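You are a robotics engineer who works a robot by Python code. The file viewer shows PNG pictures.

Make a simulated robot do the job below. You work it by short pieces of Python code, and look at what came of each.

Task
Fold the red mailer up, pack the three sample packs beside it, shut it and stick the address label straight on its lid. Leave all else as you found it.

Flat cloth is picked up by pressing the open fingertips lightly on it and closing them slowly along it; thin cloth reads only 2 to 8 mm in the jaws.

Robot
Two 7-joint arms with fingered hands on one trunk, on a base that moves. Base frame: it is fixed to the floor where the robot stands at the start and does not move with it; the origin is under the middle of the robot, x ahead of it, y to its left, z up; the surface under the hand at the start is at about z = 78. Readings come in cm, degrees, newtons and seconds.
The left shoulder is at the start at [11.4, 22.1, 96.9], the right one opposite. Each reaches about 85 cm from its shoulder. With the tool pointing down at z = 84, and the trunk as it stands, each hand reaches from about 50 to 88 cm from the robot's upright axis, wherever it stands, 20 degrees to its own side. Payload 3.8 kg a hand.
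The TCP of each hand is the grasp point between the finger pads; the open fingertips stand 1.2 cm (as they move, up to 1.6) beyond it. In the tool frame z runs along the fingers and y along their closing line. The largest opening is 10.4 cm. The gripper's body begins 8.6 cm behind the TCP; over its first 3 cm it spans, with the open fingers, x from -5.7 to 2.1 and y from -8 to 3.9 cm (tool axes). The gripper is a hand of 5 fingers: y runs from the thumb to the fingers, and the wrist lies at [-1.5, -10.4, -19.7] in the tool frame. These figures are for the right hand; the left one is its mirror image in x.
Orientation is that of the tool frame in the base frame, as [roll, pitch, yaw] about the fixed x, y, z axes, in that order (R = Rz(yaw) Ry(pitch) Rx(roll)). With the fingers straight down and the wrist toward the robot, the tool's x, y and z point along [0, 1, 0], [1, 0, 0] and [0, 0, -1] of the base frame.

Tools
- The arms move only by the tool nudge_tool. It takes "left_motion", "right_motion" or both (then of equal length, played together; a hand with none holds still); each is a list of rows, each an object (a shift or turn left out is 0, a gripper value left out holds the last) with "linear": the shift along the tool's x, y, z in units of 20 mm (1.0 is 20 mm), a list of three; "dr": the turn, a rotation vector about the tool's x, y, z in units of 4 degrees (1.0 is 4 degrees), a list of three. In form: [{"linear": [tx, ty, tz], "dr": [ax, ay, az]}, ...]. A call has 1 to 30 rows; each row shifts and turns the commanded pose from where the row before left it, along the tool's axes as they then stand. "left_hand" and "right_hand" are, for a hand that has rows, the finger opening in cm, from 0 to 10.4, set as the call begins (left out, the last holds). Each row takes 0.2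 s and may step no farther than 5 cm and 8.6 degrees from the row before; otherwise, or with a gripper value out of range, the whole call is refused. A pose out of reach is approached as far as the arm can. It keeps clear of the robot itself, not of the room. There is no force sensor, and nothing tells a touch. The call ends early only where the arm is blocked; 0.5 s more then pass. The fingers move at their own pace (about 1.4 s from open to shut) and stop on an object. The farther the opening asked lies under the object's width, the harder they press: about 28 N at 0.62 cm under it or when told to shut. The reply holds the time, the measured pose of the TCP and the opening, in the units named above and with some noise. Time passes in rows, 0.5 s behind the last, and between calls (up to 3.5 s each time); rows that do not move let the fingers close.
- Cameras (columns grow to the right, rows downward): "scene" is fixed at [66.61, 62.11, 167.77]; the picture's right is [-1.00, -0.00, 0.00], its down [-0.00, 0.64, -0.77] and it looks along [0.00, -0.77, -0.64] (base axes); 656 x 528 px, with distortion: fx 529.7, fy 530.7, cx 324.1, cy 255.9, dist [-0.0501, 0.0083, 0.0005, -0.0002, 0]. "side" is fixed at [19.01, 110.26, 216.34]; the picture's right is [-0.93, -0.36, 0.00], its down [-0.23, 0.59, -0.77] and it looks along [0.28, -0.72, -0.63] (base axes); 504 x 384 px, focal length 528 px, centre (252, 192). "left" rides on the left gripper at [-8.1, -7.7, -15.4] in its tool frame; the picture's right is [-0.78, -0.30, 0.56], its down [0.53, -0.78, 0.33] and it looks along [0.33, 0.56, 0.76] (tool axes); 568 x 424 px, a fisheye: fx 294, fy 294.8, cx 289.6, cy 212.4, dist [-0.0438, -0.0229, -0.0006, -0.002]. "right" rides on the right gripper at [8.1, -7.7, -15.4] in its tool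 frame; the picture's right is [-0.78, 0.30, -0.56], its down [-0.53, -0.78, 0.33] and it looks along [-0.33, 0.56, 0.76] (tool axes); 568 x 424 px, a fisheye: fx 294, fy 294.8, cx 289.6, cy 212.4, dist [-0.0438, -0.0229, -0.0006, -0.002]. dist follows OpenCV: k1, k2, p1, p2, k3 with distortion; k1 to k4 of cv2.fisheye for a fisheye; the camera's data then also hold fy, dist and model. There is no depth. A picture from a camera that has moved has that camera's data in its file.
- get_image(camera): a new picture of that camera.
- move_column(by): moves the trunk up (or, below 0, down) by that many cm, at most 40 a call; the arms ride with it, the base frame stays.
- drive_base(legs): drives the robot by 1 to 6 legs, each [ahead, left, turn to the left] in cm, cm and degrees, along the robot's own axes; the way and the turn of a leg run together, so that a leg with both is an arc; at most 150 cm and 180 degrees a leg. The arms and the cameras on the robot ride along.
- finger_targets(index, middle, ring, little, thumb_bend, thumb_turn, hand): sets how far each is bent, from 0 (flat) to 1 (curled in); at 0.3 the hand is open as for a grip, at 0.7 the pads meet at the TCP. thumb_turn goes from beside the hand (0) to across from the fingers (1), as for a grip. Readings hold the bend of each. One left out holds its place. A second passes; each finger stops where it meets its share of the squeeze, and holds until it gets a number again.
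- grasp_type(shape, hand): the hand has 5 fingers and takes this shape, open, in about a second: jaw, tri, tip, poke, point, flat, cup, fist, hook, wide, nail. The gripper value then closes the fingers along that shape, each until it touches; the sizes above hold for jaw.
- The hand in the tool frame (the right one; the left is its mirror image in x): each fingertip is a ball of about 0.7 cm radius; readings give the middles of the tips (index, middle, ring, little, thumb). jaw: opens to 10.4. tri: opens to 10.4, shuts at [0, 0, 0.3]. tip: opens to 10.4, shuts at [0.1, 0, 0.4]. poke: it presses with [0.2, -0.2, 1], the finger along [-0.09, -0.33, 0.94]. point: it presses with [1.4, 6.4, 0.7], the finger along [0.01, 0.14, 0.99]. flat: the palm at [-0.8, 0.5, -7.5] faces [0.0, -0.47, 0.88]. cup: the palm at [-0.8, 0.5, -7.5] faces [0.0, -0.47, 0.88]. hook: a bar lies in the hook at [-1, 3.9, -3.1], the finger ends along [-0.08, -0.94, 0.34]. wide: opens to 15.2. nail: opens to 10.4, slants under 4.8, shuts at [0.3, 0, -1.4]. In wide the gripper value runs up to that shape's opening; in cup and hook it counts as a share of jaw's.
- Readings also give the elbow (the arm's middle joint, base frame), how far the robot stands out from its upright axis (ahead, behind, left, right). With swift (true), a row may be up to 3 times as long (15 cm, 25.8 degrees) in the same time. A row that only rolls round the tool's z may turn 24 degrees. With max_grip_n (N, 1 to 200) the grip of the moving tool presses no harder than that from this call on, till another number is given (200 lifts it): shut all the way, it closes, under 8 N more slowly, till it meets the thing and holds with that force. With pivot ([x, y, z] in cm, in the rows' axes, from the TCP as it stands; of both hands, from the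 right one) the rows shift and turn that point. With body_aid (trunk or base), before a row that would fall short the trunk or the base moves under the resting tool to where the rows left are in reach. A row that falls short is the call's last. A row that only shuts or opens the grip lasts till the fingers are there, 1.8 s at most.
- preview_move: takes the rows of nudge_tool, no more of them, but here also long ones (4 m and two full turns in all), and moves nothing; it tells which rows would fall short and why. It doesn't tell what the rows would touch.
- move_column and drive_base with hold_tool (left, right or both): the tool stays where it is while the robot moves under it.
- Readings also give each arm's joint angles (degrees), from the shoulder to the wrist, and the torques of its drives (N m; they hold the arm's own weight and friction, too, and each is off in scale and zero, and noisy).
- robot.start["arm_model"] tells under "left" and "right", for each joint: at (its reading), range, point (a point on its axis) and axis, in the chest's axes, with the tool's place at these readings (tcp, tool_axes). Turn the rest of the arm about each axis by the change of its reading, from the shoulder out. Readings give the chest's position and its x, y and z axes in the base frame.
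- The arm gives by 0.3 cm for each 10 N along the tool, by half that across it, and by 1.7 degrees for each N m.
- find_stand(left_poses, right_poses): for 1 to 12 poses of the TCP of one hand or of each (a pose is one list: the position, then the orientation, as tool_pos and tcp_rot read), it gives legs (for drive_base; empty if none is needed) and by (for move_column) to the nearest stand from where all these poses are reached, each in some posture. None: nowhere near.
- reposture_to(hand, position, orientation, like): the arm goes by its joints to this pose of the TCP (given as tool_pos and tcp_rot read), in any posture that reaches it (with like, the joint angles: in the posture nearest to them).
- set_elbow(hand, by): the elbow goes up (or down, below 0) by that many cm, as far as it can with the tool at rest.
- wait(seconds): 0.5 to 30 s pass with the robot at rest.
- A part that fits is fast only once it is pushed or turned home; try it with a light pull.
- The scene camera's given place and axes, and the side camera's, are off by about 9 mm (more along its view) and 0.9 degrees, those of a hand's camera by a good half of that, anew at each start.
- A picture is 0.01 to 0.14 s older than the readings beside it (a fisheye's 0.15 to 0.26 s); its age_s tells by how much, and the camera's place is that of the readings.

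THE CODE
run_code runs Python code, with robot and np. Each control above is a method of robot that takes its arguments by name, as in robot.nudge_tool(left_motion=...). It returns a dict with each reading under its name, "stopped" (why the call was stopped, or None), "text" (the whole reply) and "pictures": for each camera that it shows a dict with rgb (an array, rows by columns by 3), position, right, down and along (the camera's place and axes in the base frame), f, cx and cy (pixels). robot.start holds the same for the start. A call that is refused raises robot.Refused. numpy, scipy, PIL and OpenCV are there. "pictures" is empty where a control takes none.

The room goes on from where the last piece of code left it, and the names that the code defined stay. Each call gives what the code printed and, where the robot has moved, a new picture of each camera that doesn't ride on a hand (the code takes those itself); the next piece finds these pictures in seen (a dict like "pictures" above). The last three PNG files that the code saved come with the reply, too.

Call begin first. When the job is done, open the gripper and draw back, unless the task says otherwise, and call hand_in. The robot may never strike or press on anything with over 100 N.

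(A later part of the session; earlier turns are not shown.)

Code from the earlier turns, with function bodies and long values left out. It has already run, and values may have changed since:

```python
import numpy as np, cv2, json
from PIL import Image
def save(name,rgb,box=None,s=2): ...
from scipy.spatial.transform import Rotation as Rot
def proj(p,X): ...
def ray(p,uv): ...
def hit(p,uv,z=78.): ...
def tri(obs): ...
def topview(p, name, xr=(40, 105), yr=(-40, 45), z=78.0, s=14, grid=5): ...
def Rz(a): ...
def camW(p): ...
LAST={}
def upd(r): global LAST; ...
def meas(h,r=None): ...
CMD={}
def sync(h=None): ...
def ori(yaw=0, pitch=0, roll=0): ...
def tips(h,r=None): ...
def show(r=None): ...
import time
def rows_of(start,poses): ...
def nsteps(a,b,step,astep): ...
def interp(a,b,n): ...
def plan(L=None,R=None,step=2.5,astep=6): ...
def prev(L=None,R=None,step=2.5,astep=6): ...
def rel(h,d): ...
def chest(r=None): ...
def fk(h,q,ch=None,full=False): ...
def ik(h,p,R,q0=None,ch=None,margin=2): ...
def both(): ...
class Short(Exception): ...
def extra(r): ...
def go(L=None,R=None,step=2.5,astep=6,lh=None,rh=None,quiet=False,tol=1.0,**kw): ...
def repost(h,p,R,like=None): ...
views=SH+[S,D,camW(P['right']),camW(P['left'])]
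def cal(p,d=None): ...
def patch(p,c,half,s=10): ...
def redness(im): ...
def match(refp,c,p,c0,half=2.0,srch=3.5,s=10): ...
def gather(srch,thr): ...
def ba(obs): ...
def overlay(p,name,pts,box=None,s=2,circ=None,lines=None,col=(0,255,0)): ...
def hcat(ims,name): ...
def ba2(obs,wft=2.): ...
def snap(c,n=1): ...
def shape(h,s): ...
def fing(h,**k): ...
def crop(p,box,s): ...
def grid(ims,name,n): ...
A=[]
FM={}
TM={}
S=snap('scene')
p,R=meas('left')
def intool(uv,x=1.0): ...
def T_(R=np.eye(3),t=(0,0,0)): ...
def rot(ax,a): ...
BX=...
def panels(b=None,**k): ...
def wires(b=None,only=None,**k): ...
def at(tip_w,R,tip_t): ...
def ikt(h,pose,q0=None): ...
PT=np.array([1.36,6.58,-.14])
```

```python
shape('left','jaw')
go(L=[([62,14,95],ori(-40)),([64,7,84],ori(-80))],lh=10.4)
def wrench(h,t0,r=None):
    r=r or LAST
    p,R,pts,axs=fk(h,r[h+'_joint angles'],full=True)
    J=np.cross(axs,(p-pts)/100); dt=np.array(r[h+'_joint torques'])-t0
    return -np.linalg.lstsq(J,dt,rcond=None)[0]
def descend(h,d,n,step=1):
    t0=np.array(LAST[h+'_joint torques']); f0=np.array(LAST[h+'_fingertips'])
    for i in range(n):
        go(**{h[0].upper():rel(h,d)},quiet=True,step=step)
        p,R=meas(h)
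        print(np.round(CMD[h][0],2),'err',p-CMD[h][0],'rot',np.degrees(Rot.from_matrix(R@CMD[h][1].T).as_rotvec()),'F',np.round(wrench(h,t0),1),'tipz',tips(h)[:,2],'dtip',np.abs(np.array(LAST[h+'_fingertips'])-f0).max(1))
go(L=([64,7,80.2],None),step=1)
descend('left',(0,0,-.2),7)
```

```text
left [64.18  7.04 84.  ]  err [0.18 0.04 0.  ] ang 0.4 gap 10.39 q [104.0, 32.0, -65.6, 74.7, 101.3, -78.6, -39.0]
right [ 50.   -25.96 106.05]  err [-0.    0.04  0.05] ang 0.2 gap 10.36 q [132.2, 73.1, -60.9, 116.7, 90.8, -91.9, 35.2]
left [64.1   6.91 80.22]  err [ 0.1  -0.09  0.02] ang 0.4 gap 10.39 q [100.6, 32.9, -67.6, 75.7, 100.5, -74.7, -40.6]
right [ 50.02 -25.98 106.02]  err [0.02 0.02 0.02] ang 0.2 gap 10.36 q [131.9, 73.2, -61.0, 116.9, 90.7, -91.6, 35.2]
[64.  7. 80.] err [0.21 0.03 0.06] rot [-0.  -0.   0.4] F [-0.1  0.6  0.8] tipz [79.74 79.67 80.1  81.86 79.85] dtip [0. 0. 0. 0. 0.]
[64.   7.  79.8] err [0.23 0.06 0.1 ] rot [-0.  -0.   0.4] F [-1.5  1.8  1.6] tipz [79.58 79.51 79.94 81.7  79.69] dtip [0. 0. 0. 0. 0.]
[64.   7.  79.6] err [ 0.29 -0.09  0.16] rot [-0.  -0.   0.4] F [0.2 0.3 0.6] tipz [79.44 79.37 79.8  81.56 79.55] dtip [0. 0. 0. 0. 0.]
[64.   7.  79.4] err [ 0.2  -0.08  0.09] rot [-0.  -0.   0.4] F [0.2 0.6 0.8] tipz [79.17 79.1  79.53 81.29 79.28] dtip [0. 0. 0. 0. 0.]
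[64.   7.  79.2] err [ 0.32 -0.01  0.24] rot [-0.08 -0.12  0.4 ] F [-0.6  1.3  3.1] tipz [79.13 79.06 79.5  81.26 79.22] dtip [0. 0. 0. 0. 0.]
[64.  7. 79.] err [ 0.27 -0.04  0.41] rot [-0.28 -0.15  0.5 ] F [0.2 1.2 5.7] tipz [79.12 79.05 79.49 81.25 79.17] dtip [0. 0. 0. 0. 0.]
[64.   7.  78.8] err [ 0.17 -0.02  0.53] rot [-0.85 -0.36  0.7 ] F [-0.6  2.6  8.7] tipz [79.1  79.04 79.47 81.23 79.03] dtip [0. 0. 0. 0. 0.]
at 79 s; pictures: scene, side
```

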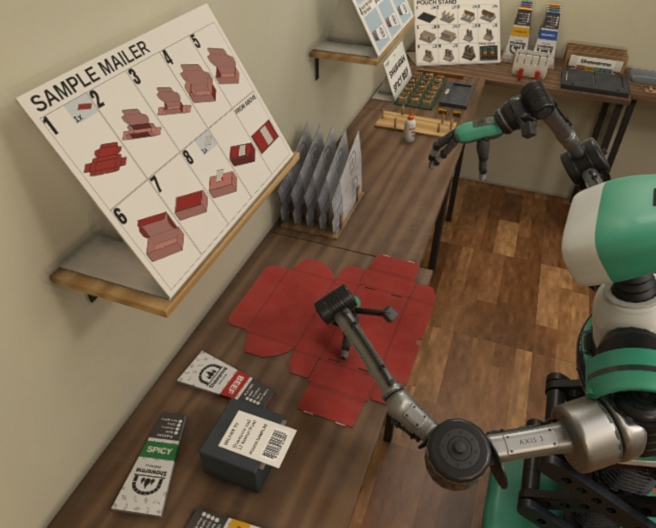

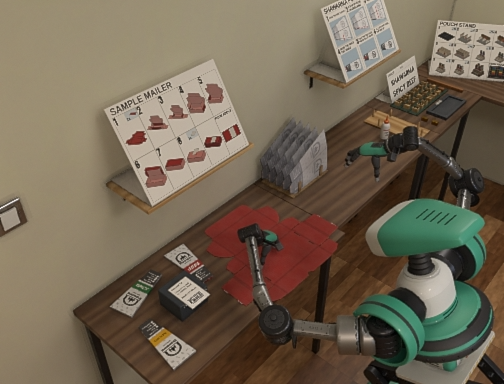

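```python
shape('right','point'); fing('right',index=0); upd(robot.wait(seconds=1))
print(LAST['right_bend'],LAST['right_fingertips'])
RI=np.array(LAST['right_fingertips'][0])
Rr=ori(50,10)
for t in [[46,-9,90],[46,-9,76],[49.7,-6,75.8],[54,-6,83],[58,-6,83]]: ikt('right',at(t,Rr,RI))
prev(R=[at([46,-12,90],Rr,RI),at([46,-9,75.8],Rr,RI),at([49.7,-6,75.8],Rr,RI),at([54,-6,83],Rr,RI),at([58,-6,83],Rr,RI)])
```

```text
[0.01, 0.99, 1.0, 1.0, 0.99, 0.87] [[1.19, 9.65, -2.38], [-0.87, -0.81, -5.7], [-2.38, -0.84, -6.24], [-3.63, -1.04, -6.58], [1.81, 3.12, -2.63]]
right [ 41.1 -16.7  86. ] err 1.25 [134.  93. -96. 142. 106. -56.  -2.]
right [ 41.1 -16.7  72. ] err 1.16 [ 116.   94. -112.  142.   83.  -33.   -6.]
right [ 44.8 -13.7  71.8] err 0.00 [ 97.  84. -92. 140.  67. -34.  13.]
right [ 49.1 -13.7  79. ] err 0.00 [103.  79. -82. 133.  84. -44.   6.]
right [ 53.1 -13.7  79. ] err 0.00 [101.  72. -79. 124.  86. -45.   2.]
right hand would fall short: row 11, 12, 13, 14, 15 (row 11: joint 4 at its end (1 is at the shoulder); short by 2.5 cm and 0.0 degrees; another posture of the arm reaches the last pose; with body_aid the robot looks for a place from which the rows are in reach)
right fingertips at the last pose, as now bent (base frame): [[52.2, -25.9, 83.0], [43.8, -33.1, 84.4], [44.4, -34.5, 84.9], [44.8, -35.6, 85.3], [46.3, -28.6, 82.0]]
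at 84 s; pictures: scene, side
```

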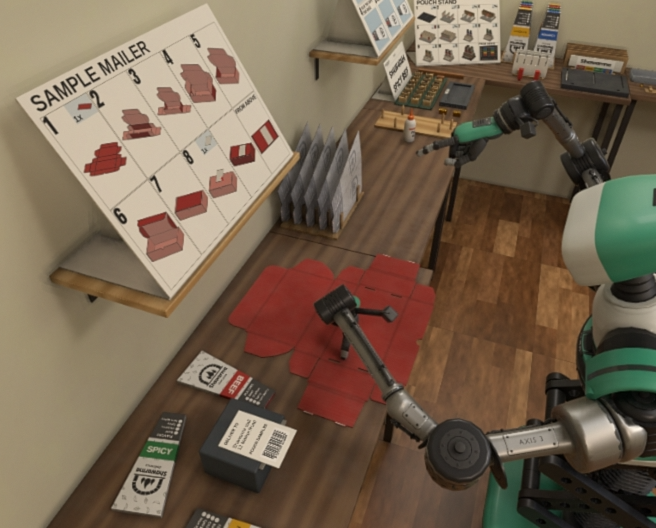

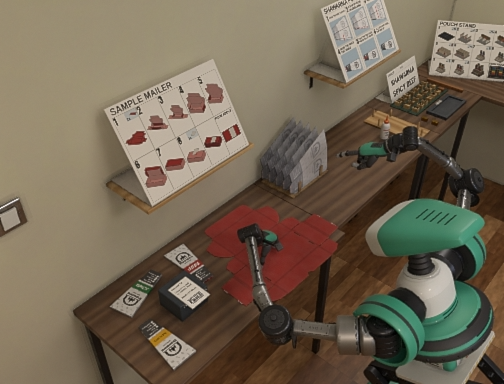

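```python
go(L=rel('left',(0,0,3)),quiet=True)
upd(robot.drive_base(legs=[[-8,0,0]],hold_tool='left')); show(); sync(); print(LAST['robot x, y, heading'],chest()[0])
go(L=([64,7,80.2],ori(-80)),step=1); go(L=([64,7,78.8],ori(-80)),step=.4)
Rr=ori(30,10)
prev(R=[at([45,-10,90],Rr,RI),at([45,-7,75.8],Rr,RI),at([49.7,-6,75.8],Rr,RI),at([54,-6,83],Rr,RI),at([58,-6,83],Rr,RI)])
```

```text
left [64.14  6.89 82.07]  err [ 0.14 -0.11  0.27] ang 0.3 gap 10.4 q [108.1, 13.1, -65.0, 36.2, 99.8, -81.7, -58.6]
right [ 42.03 -26.12 105.9 ]  err [-7.97 -0.12 -0.1 ] ang 0.2 gap 5.03 q [131.8, 73.3, -61.1, 116.9, 90.6, -91.5, 35.1]
[-7.28, 2.58, -20.5] [-0.34 -0.04 98.36]
left [64.12  7.12 79.99]  err [ 0.12  0.12 -0.21] ang 0.2 gap 10.4 q [105.9, 14.0, -64.8, 37.8, 99.3, -80.5, -59.4]
right [ 42.08 -26.11 105.9 ]  err [0.05 0.01 0.  ] ang 0.0 gap 5.03 q [131.8, 73.3, -61.1, 116.9, 90.6, -91.5, 35.1]
left [64.13  7.12 79.32]  err [0.13 0.12 0.52] ang 0.9 gap 10.32 q [104.6, 14.5, -64.3, 38.4, 99.3, -79.4, -60.0]
right [ 41.98 -26.09 105.92]  err [-0.05  0.02  0.02] ang 0.0 gap 5.03 q [131.7, 73.3, -61.1, 116.9, 90.6, -91.4, 35.1]
right hand would fall short: row 10, 11, 12, 13, 14, 15 (row 10: joint 4 at its end (1 is at the shoulder); short by 2.3 cm and 2.0 degrees; another posture of the arm reaches the last pose; with body_aid the robot looks for a place from which the rows are in reach)
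right fingertips at the last pose, as now bent (base frame): [[52.2, -25.8, 83.1], [41.9, -29.7, 84.5], [41.9, -31.2, 85.0], [42.0, -32.4, 85.4], [45.8, -26.3, 82.2]]
at 90 s; pictures: scene, side
```

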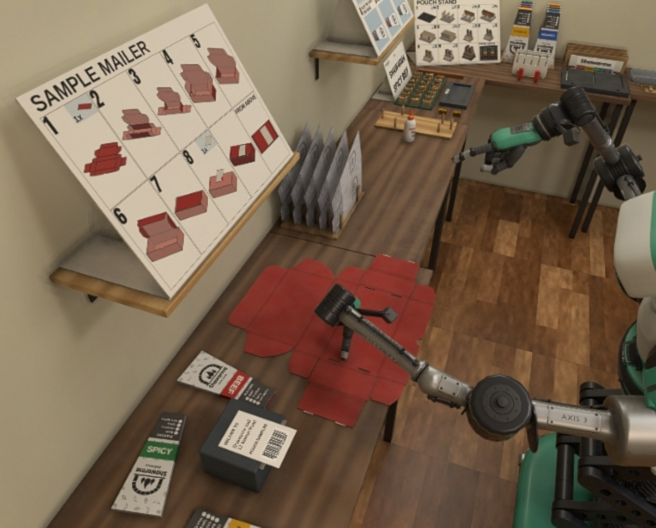

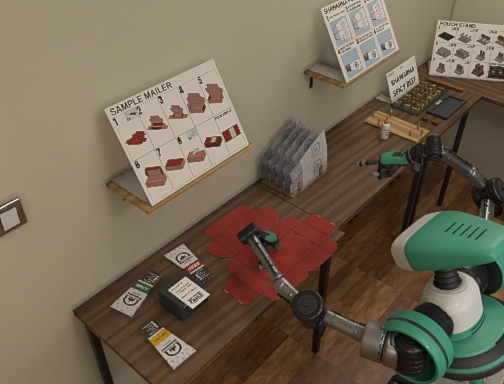

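```python
Rr=ori(40,10)
pth=[at([49,-10,90],Rr,RI),at([46.6,-8,81],Rr,RI),at([46.6,-8,75.8],Rr,RI),at([49.6,-6,75.8],Rr,RI)]
r=prev(R=pth+[at([54,-6,83],Rr,RI),at([58,-6,83],Rr,RI)])
if 'every row' in r['text']:
    go(R=pth[:2]); go(R=pth[2:],step=1.2); print(tips('right'))
    save('a.png',snap('left')['rgb']); save('b.png',snap('right')['rgb'])
```

```text
every row is in reach
right fingertips at the last pose, as now bent (base frame): [[52.1, -25.8, 83.0], [42.6, -31.4, 84.5], [43.0, -32.9, 85.0], [43.2, -34.1, 85.4], [45.9, -27.4, 82.1]]
left [64.12  7.07 79.37]  err [0.12 0.07 0.57] ang 1.1 gap 9.78 q [104.7, 14.6, -64.2, 38.7, 99.4, -79.4, -59.9]
right [ 40.14 -14.73  77.28]  err [-0.26  0.03  0.3 ] ang 0.3 gap 5.03 q [100.5, 81.7, -83.0, 139.0, 67.8, -44.6, 25.3]
left [64.13  7.08 79.33]  err [0.13 0.08 0.53] ang 1.0 gap 9.74 q [104.7, 14.6, -64.2, 38.7, 99.3, -79.4, -59.9]
right [ 43.35 -12.56  71.73]  err [-0.05  0.19 -0.05] ang 0.4 gap 5.03 q [93.7, 72.1, -85.5, 130.9, 55.9, -41.1, 30.2]
[[ 49.59  -5.81  75.7 ]
 [ 42.55 -14.35  77.21]
 [ 43.43 -15.59  77.74]
 [ 44.03 -16.71  78.05]
 [ 44.22  -9.48  74.84]]
at 95 s; pictures: scene, side, a.png, b.png
```

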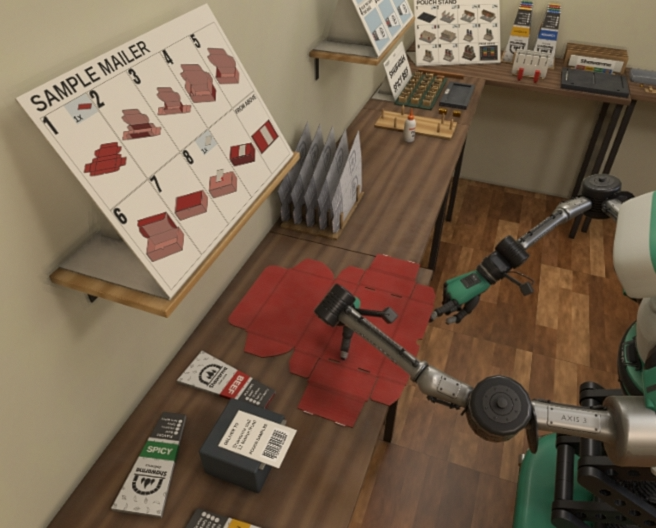

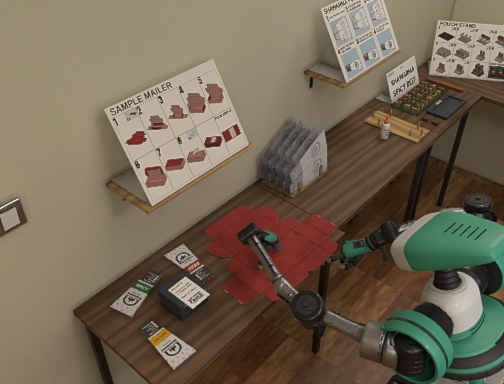

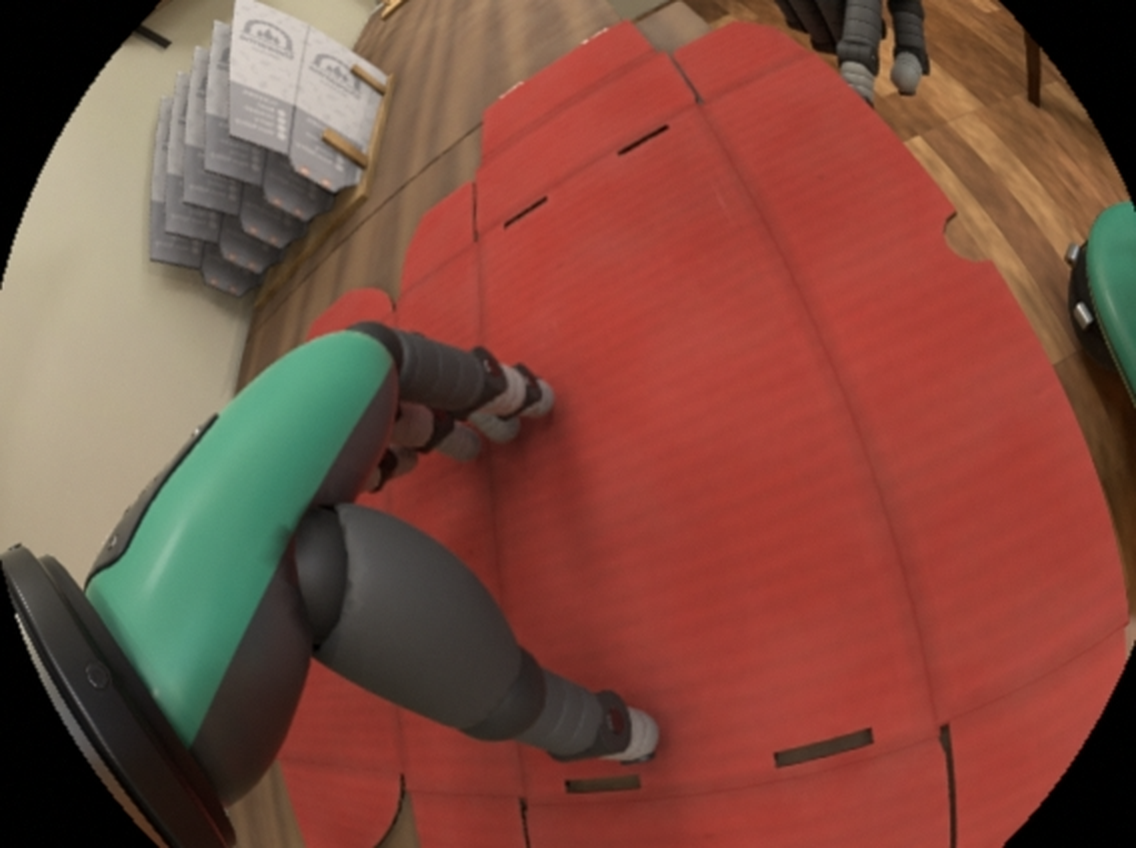

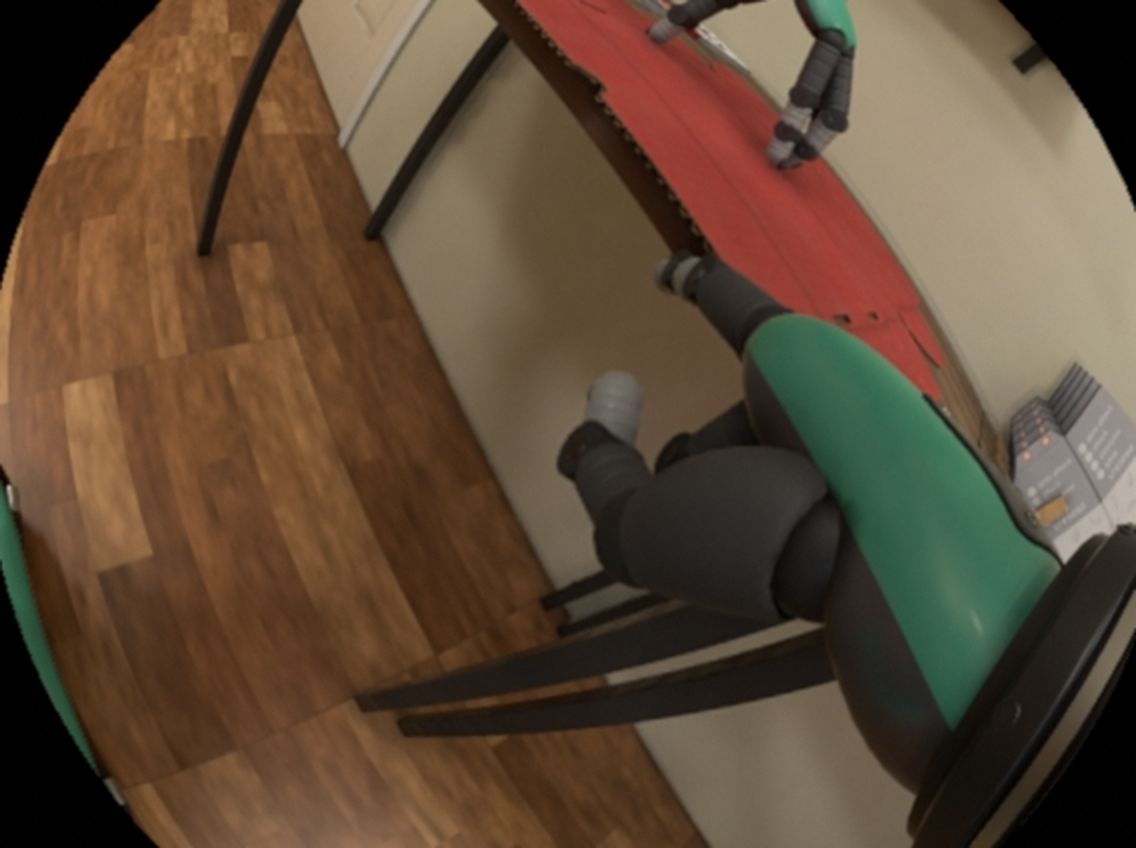

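```python
def arcF(phi,r=5.0,y=-6,off=.85,xc=54.7):
    a=np.radians(phi); u=np.array([-np.cos(a),0,np.sin(a)]); n=np.array([np.sin(a),0,np.cos(a)])
    return np.array([xc,y,78.05])+r*u-off*n
t0=np.array(LAST['right_joint torques'])
go(R=[at(arcF(f),Rr,RI) for f in range(0,51,10)],step=.9)
print(wrench('right',t0),LAST['right_fingertips'][0])
a=snap('left'); b=snap('right')
overlay(a,'a.png',[],lines=wires(F=50)); save('b.png',b['rgb'])
```

```text
left [64.15  6.99 79.88]  err [ 0.15 -0.01  1.08] ang 0.4 gap 9.61 q [105.3, 13.4, -64.8, 37.0, 98.7, -79.8, -60.0]
right [ 44.39 -12.72  77.31]  err [-0.25  0.03 -0.  ] ang 0.5 gap 5.03 q [99.8, 71.3, -81.9, 130.0, 66.9, -46.7, 25.6]
[-7.17 -2.81 -2.62] [1.32, 9.57, -2.3]
at 99 s; pictures: scene, side, a.png, b.png
```

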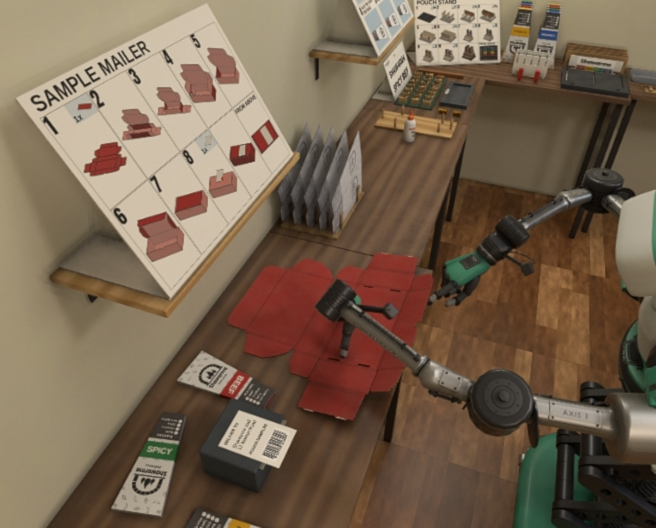

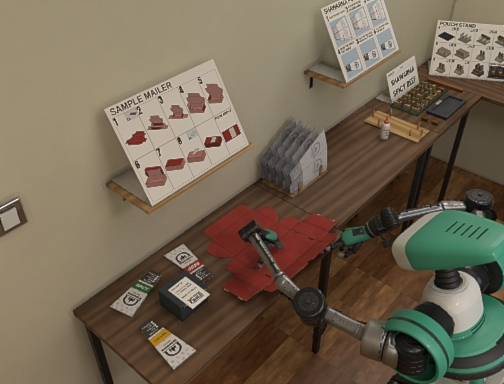

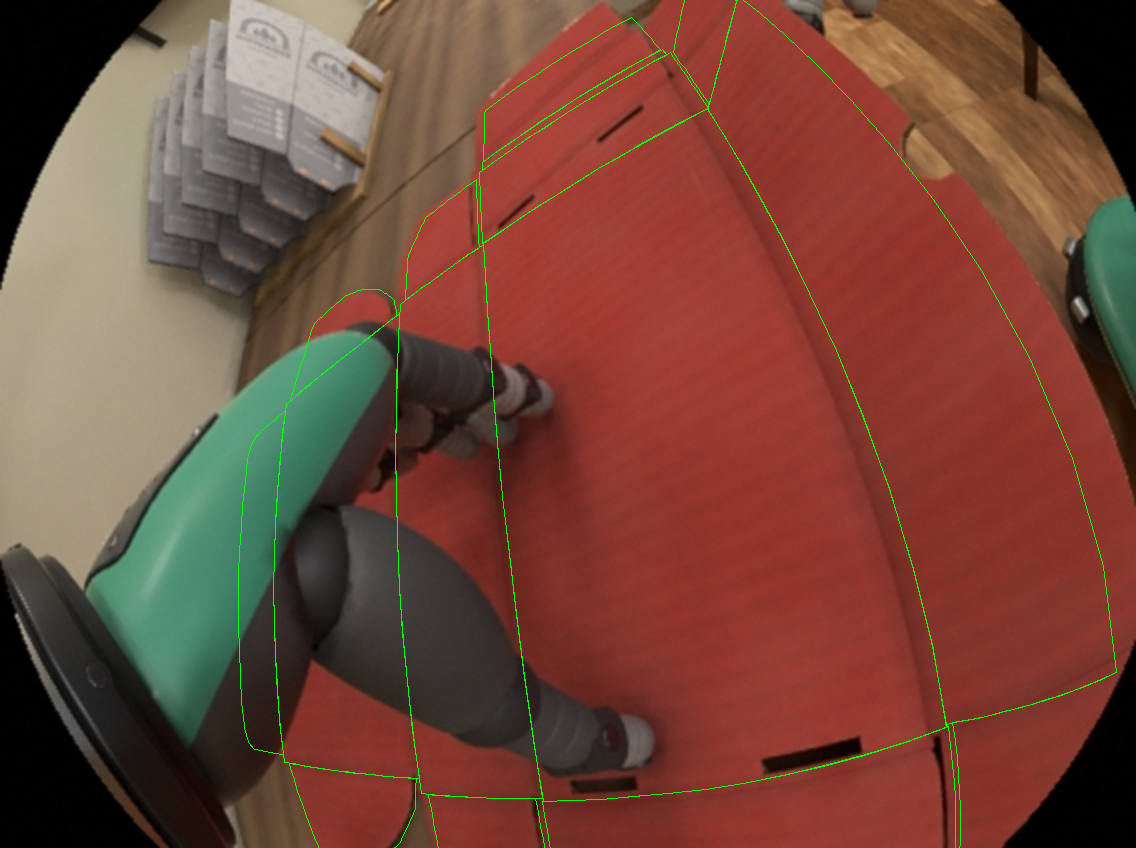

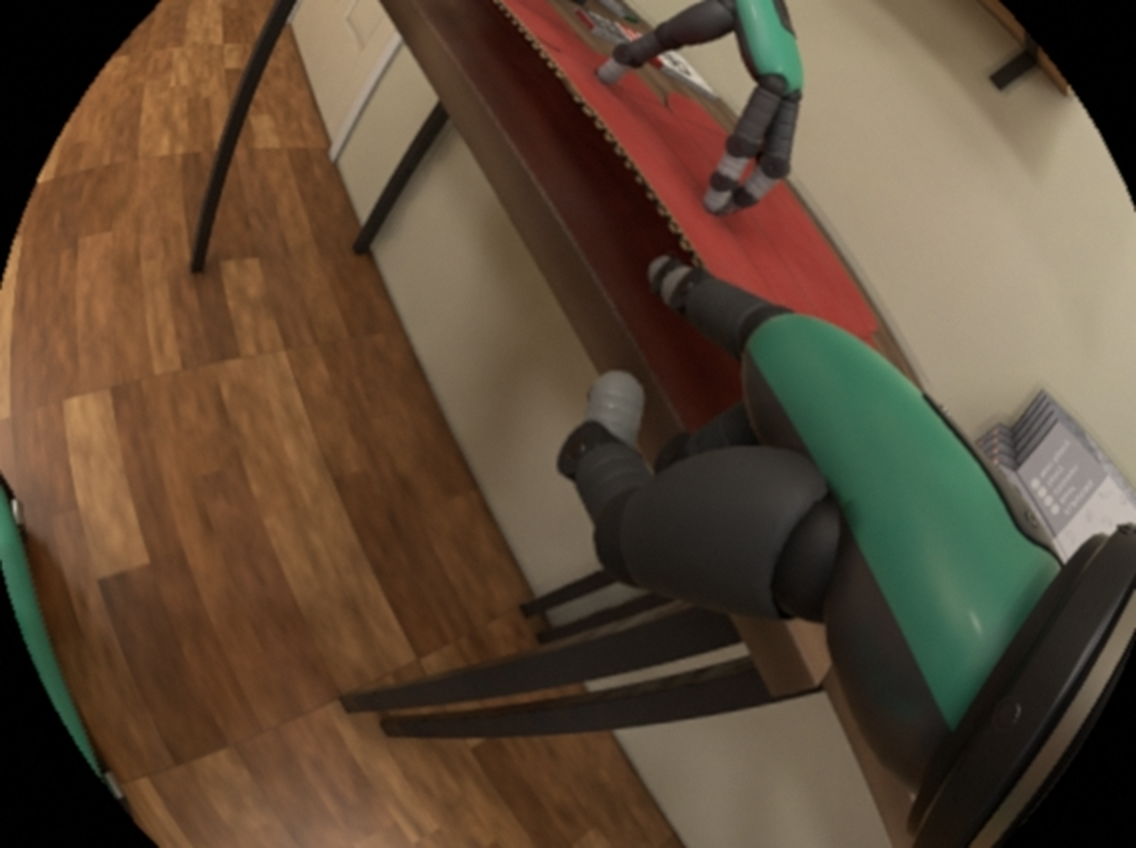

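```python
go(R=[at(arcF(f),Rr,RI) for f in [35,20,5,-10]],step=1.2)
a=snap('left'); b=snap('right')
overlay(a,'a.png',[],lines=wires(F=0)); save('b.png',b['rgb'])
```

```text
left [64.2   6.93 79.24]  err [ 0.2  -0.07  0.44] ang 1.2 gap 9.53 q [104.4, 14.2, -64.3, 37.9, 99.3, -79.0, -60.3]
right [ 43.57 -12.6   72.68]  err [-0.15  0.16  0.35] ang 0.6 gap 5.73 q [93.3, 72.1, -84.5, 130.3, 57.3, -40.6, 28.9]
at 104 s; pictures: scene, side, a.png, b.png
```

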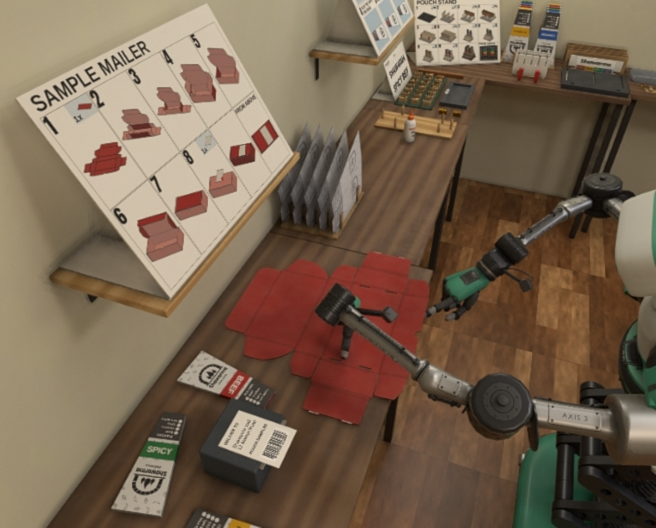

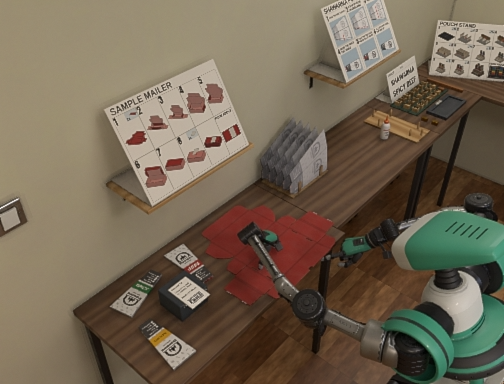

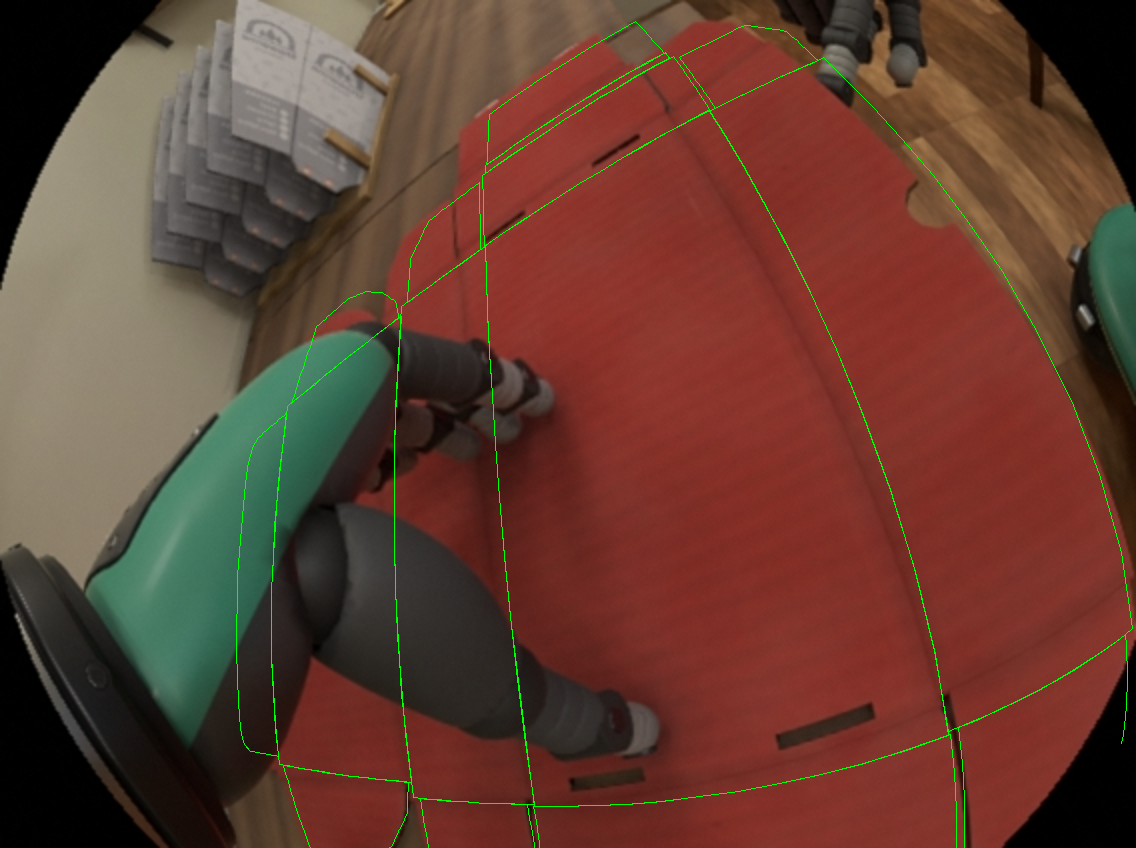

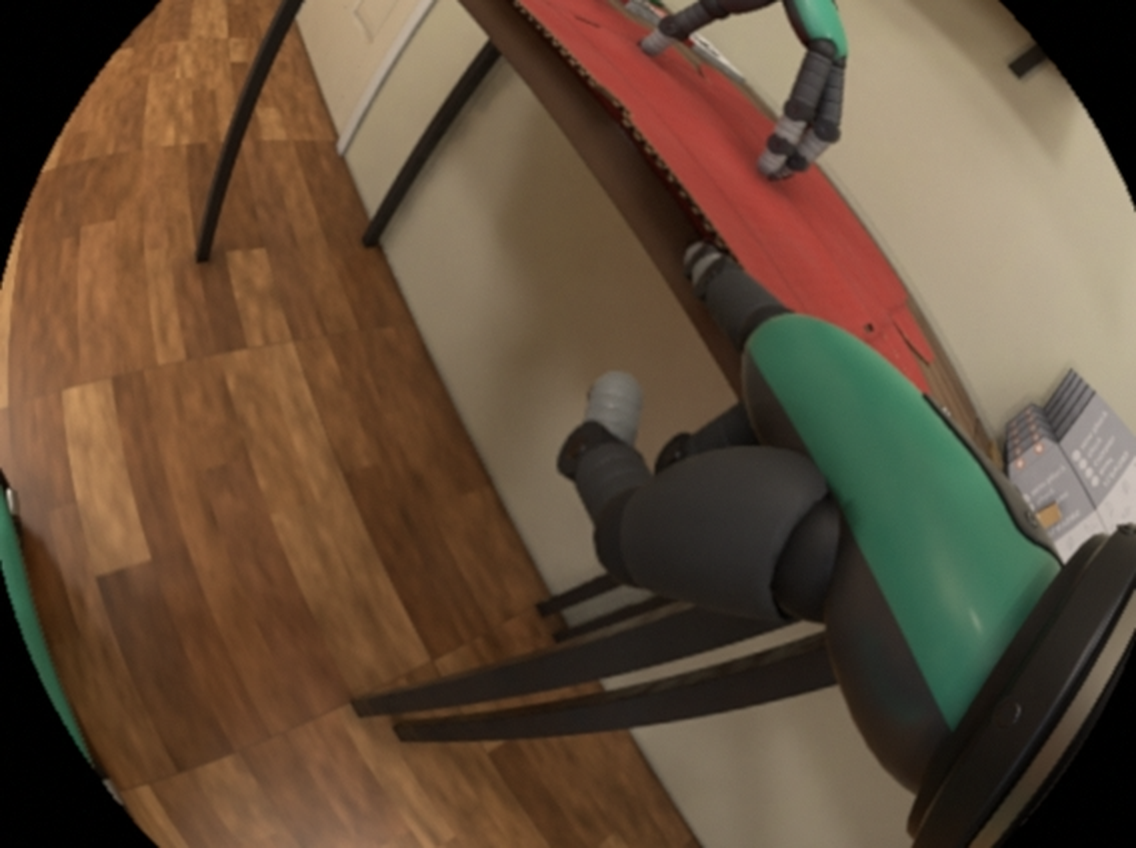

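```python
print(tips('right')[0],LAST['right_fingertips'][0])
def masks(p):
    im=cv2.GaussianBlur(np.asarray(p['rgb']).astype(np.float32),(0,0),.7)
    r,g,b=im[...,0],im[...,1],im[...,2]
    red=((r-g)/(r+g+8))
    isred=np.clip((red-.27)/.14,0,1)*((g-b)/(r+8)<.14)
    bg=((r-b)/(r+b+8)>.085)&(r>g-2)&((g-b)>.035*r)&(r>25)
    w=((isred>.05)|bg).astype(np.float32)
    w=cv2.morphologyEx(w,cv2.MORPH_CLOSE,np.ones((3,3)))
    if p.get('model')=='fisheye':
        Y,X=np.mgrid[:im.shape[0],:im.shape[1]]; w*=(np.hypot(X-p['cx'],Y-p['cy'])<280)
    return isred.astype(np.float32),w
def render(p,b,ss=2):
    h,w=p['rgb'].shape[:2]; M=np.zeros((h*ss,w*ss),np.uint8)
    q=p
    for n,v in panels(b).items():
        if n[0]=='M': continue
        pts=np.concatenate([a+(c-a)*np.linspace(0,1,max(2,int(np.linalg.norm(c-a)/1.5)),endpoint=False)[:,None] for a,c in zip(v[:-1],v[1:])])
        uv=projx(p,pts)
        cv2.fillPoly(M,[np.round(((uv+.5)*ss-.5)*16).astype(np.int32)],255,cv2.LINE_AA,4)
    return cv2.resize(M,(w,h),interpolation=cv2.INTER_AREA).astype(np.float32)/255
def projx(p,X):
    if p.get('model')!='fisheye': return np.clip(proj(p,X),-3000,3000)
    d=X-p['position']; x=d@p['right']; y=d@p['down']; z=d@p['along']
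    r=np.hypot(x,y); th=np.arctan2(r,z); k=p['dist']; t=np.minimum(th,1.2)
    td=t*(1+k[0]*t**2+k[1]*t**4+k[2]*t**6+k[3]*t**8)+(th-t)*.5
    return np.stack([p['f']*x*td/r+p['cx'],p['fy']*y*td/r+p['cy']],-1)
def fit(ps,keys,b=None,sig=(6,2.5,1.2),prior=.02):
    b=dict(b or BX); ms=[masks(p) for p in ps]
    sc=np.array([.1 if k in 'xyz' else (.3 if k in('yaw','pitch','roll') else 1.) for k in keys])
    x=np.array([b[k] for k in keys],float); xi=x.copy()
    for sg in sig:
        st=max(1,int(sg))
        def f(x):
            bb={**b,**dict(zip(keys,x))}
            return np.concatenate([cv2.GaussianBlur((render(p,bb)-m)*w,(0,0),sg)[::st,::st].ravel()*st for p,(m,w) in zip(ps,ms)]+[(x-xi)/sc*prior])
        r=f(x)
        for it in range(7):
            J=np.stack([(f(x+sc*e)-f(x-sc*e))/2 for e in np.eye(len(x))],1)
            dx=-np.linalg.solve(J.T@J+1e-3*np.eye(len(x)),J.T@r); ok=False
            for a in [3,1.5,1,.5,.2]:
                xn=x+sc*np.clip(dx*a,-15,15); rn=f(xn)
                if rn@rn<r@r: ok=True; break
            if not ok: break
            dd=np.abs((xn-x)/sc).max(); x,r=xn,rn
            if dd<.1: break
    b.update(dict(zip(keys,[round(float(v),2) for v in x]))); print({k:b[k] for k in keys},'cost %.0f'%(r@r)); return b
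S=snap('scene'); Dd=snap('side')
t=time.time(); BX=fit([a,S],['x','y','yaw','F','pitch']); print(time.time()-t)
overlay(a,'a.png',[],lines=wires()); overlay(S,'b.png',[],(200,230,470,450),4,lines=wires())
m,w=masks(a); m2,w2=masks(S); hcat([Image.fromarray((np.stack([m,w*.4,w*0],-1)*255).astype(np.uint8)),Image.fromarray((np.stack([m2,w2*.4,w2*0],-1)*255).astype(np.uint8))],'c.png')
```

```text
[50.23 -5.88 77.64] [0.88, 10.17, -3.14]
{'x': 62.25, 'y': 1.55, 'yaw': 2.63, 'F': 9.64, 'pitch': 0.72} cost 15976
4.765594244003296
at 104 s; pictures: a.png, b.png, c.png
```

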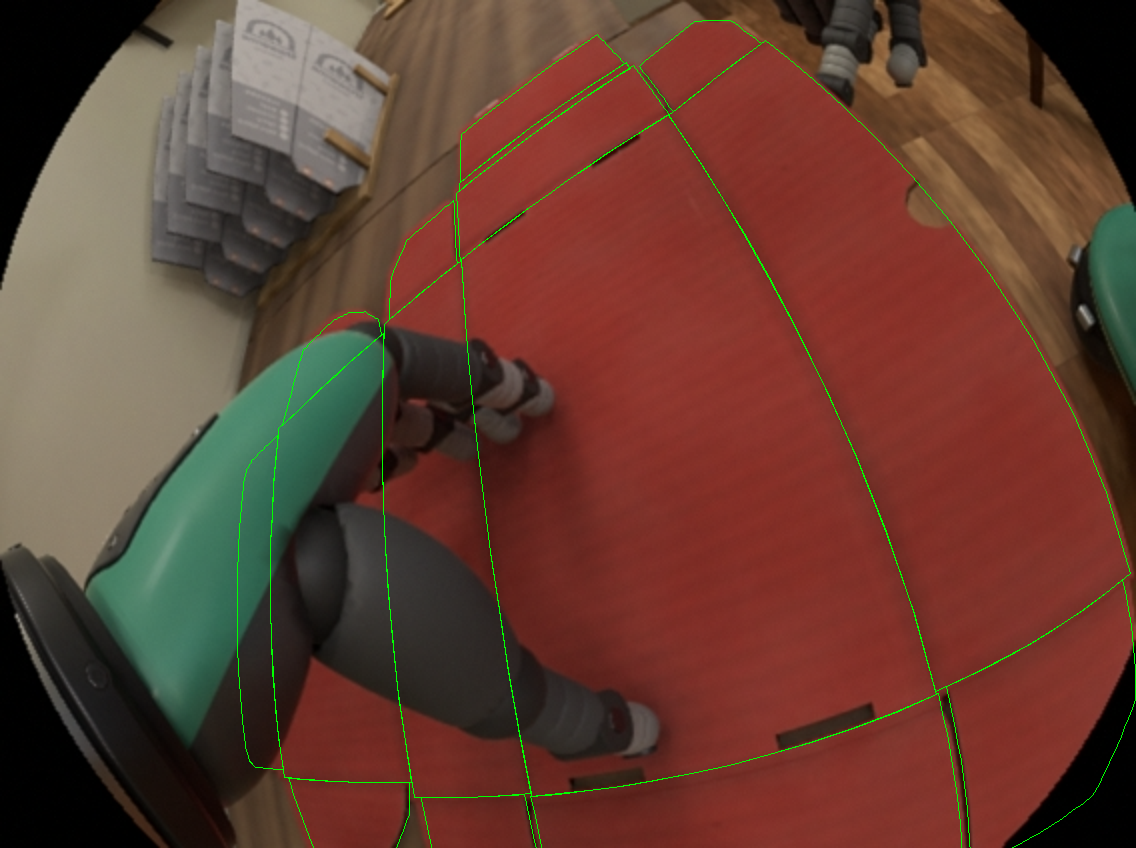

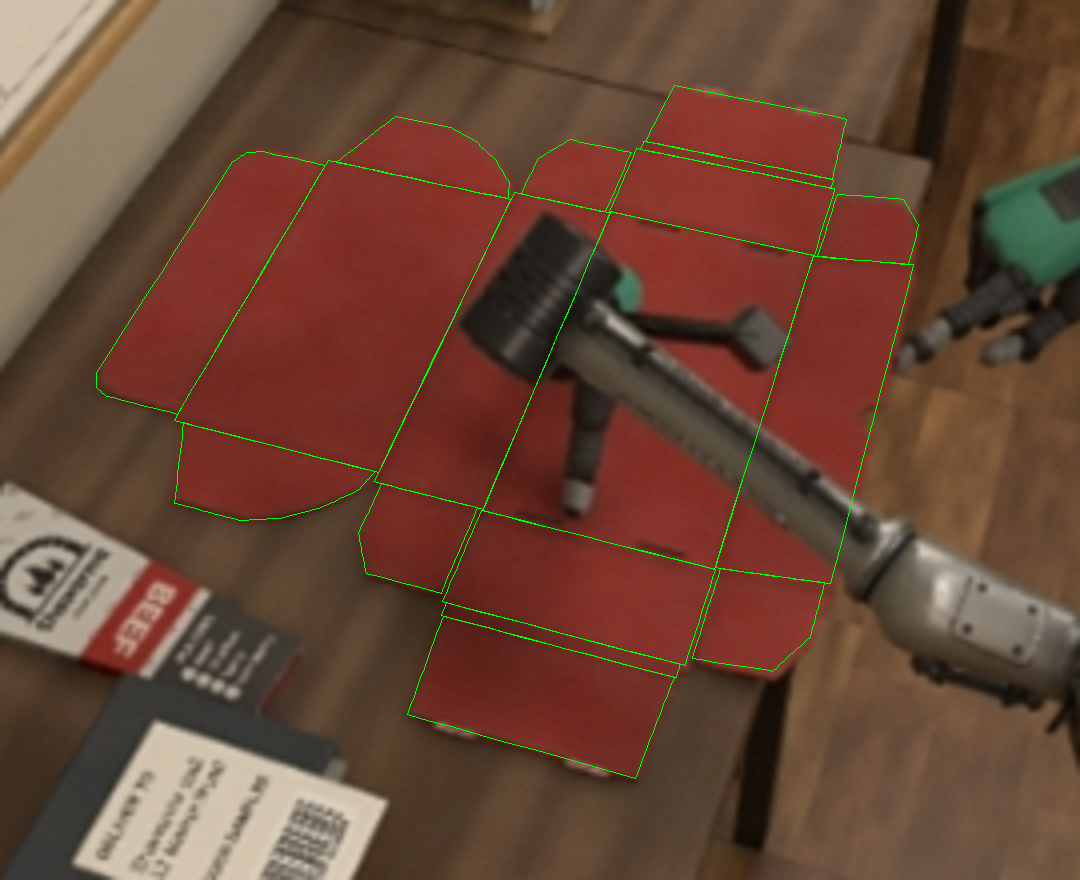

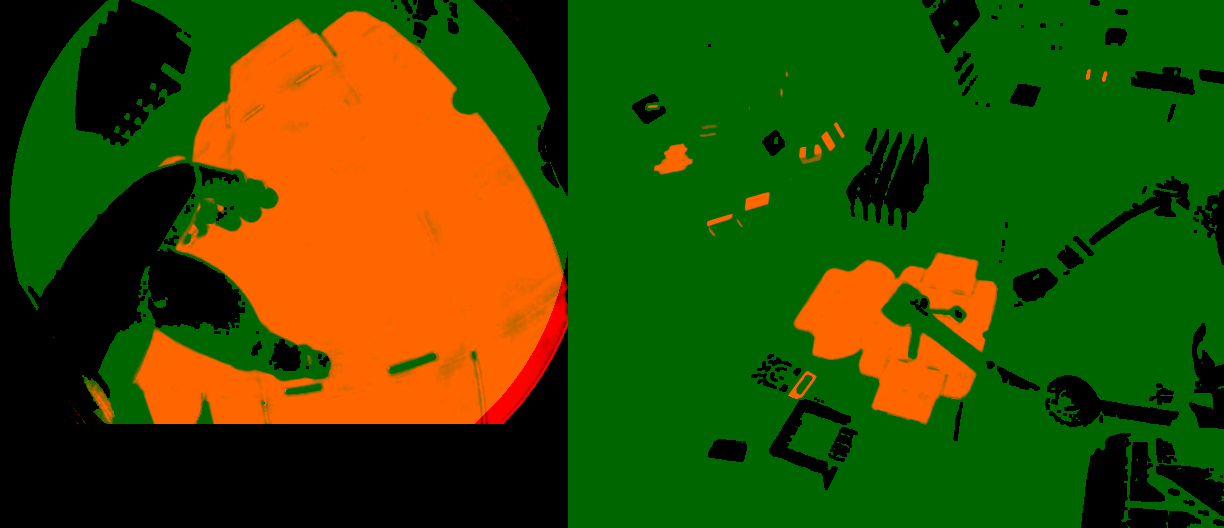

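```python
def masks(p):
    im=cv2.GaussianBlur(np.asarray(p['rgb']).astype(np.float32),(0,0),.7)
    r,g,b=im[...,0],im[...,1],im[...,2]
    red=((r-g)/(r+g+8))
    isred=np.clip((red-.27)/.12,0,1)*((g-b)/(r+8)<.17)
    bg=((r-b)>14)&(r>g-2)&((g-b)>.07*r)&(r>40)
    w=((isred>.05)|bg).astype(np.float32)
    w=cv2.morphologyEx(w,cv2.MORPH_CLOSE,np.ones((3,3)))
    w=cv2.morphologyEx(w,cv2.MORPH_OPEN,np.ones((5,5)))
    if p.get('model')=='fisheye':
        Y,X=np.mgrid[:im.shape[0],:im.shape[1]]; w*=(np.hypot(X-p['cx'],Y-p['cy'])<280)
    return isred.astype(np.float32),w
BX['pitch']=0
def B2W(v,b=None):
    b=b or BX; return np.array([b['x'],b['y'],0])+rot('z',b['yaw'])@np.asarray(v,float)   # z stays absolute
def Rb(yaw=0,pitch=0,roll=0): return ori(yaw+BX['yaw'],pitch,roll)
go(R=at([48,-5,77.3],Rr,RI),step=1,quiet=True)
go(L=rel('left',(0,0,2)),quiet=True)
go(L=(B2W([-3,2,81]),Rb(-88)),lh=10.4,step=1.5,quiet=True)
go(L=(B2W([-3,2,78.7]),Rb(-88)),step=.6)
def arcF(phi,r=5.0,y=-3,off=.85):
    a=np.radians(phi); u=np.array([-np.cos(a),0,np.sin(a)]); n=np.array([np.sin(a),0,np.cos(a)])
    return B2W(np.array([-6.5,y,78.05])+r*u-off*n)
go(R=[at([48,-2,76.3],Rr,RI),at([49.8,-1.7,76.3],Rr,RI),at([49.9,-1.7,78.2],Rr,RI),at([50.6,-1.7,78.9],Rr,RI)],step=.8)
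print(arcF(20),tips('right')[0])
a=snap('left'); b=snap('right')
overlay(a,'a.png',[],lines=wires(F=20)); save('b.png',b['rgb'])
```

```text
left [59.28  3.49 79.19]  err [0.12 0.08 0.49] ang 1.1 gap 10.1 q [100.9, 20.8, -65.2, 59.0, 99.5, -77.7, -51.6]
right [ 41.55 -11.61  73.36]  err [-0.26  0.15  0.08] ang 0.2 gap 5.04 q [96.4, 73.0, -86.4, 135.1, 55.2, -43.1, 33.6]
left [59.26  3.3  79.21]  err [ 0.1  -0.11  0.51] ang 1.3 gap 9.38 q [100.8, 20.9, -65.2, 59.1, 99.4, -77.5, -51.5]
right [44.02 -8.23 74.85]  err [-0.38  0.22 -0.03] ang 0.3 gap 4.98 q [97.6, 63.7, -83.6, 129.8, 56.2, -48.1, 35.4]
[50.91 -1.97 78.96] [50.03 -1.66 78.82]
at 112 s; pictures: scene, side, a.png, b.png
```

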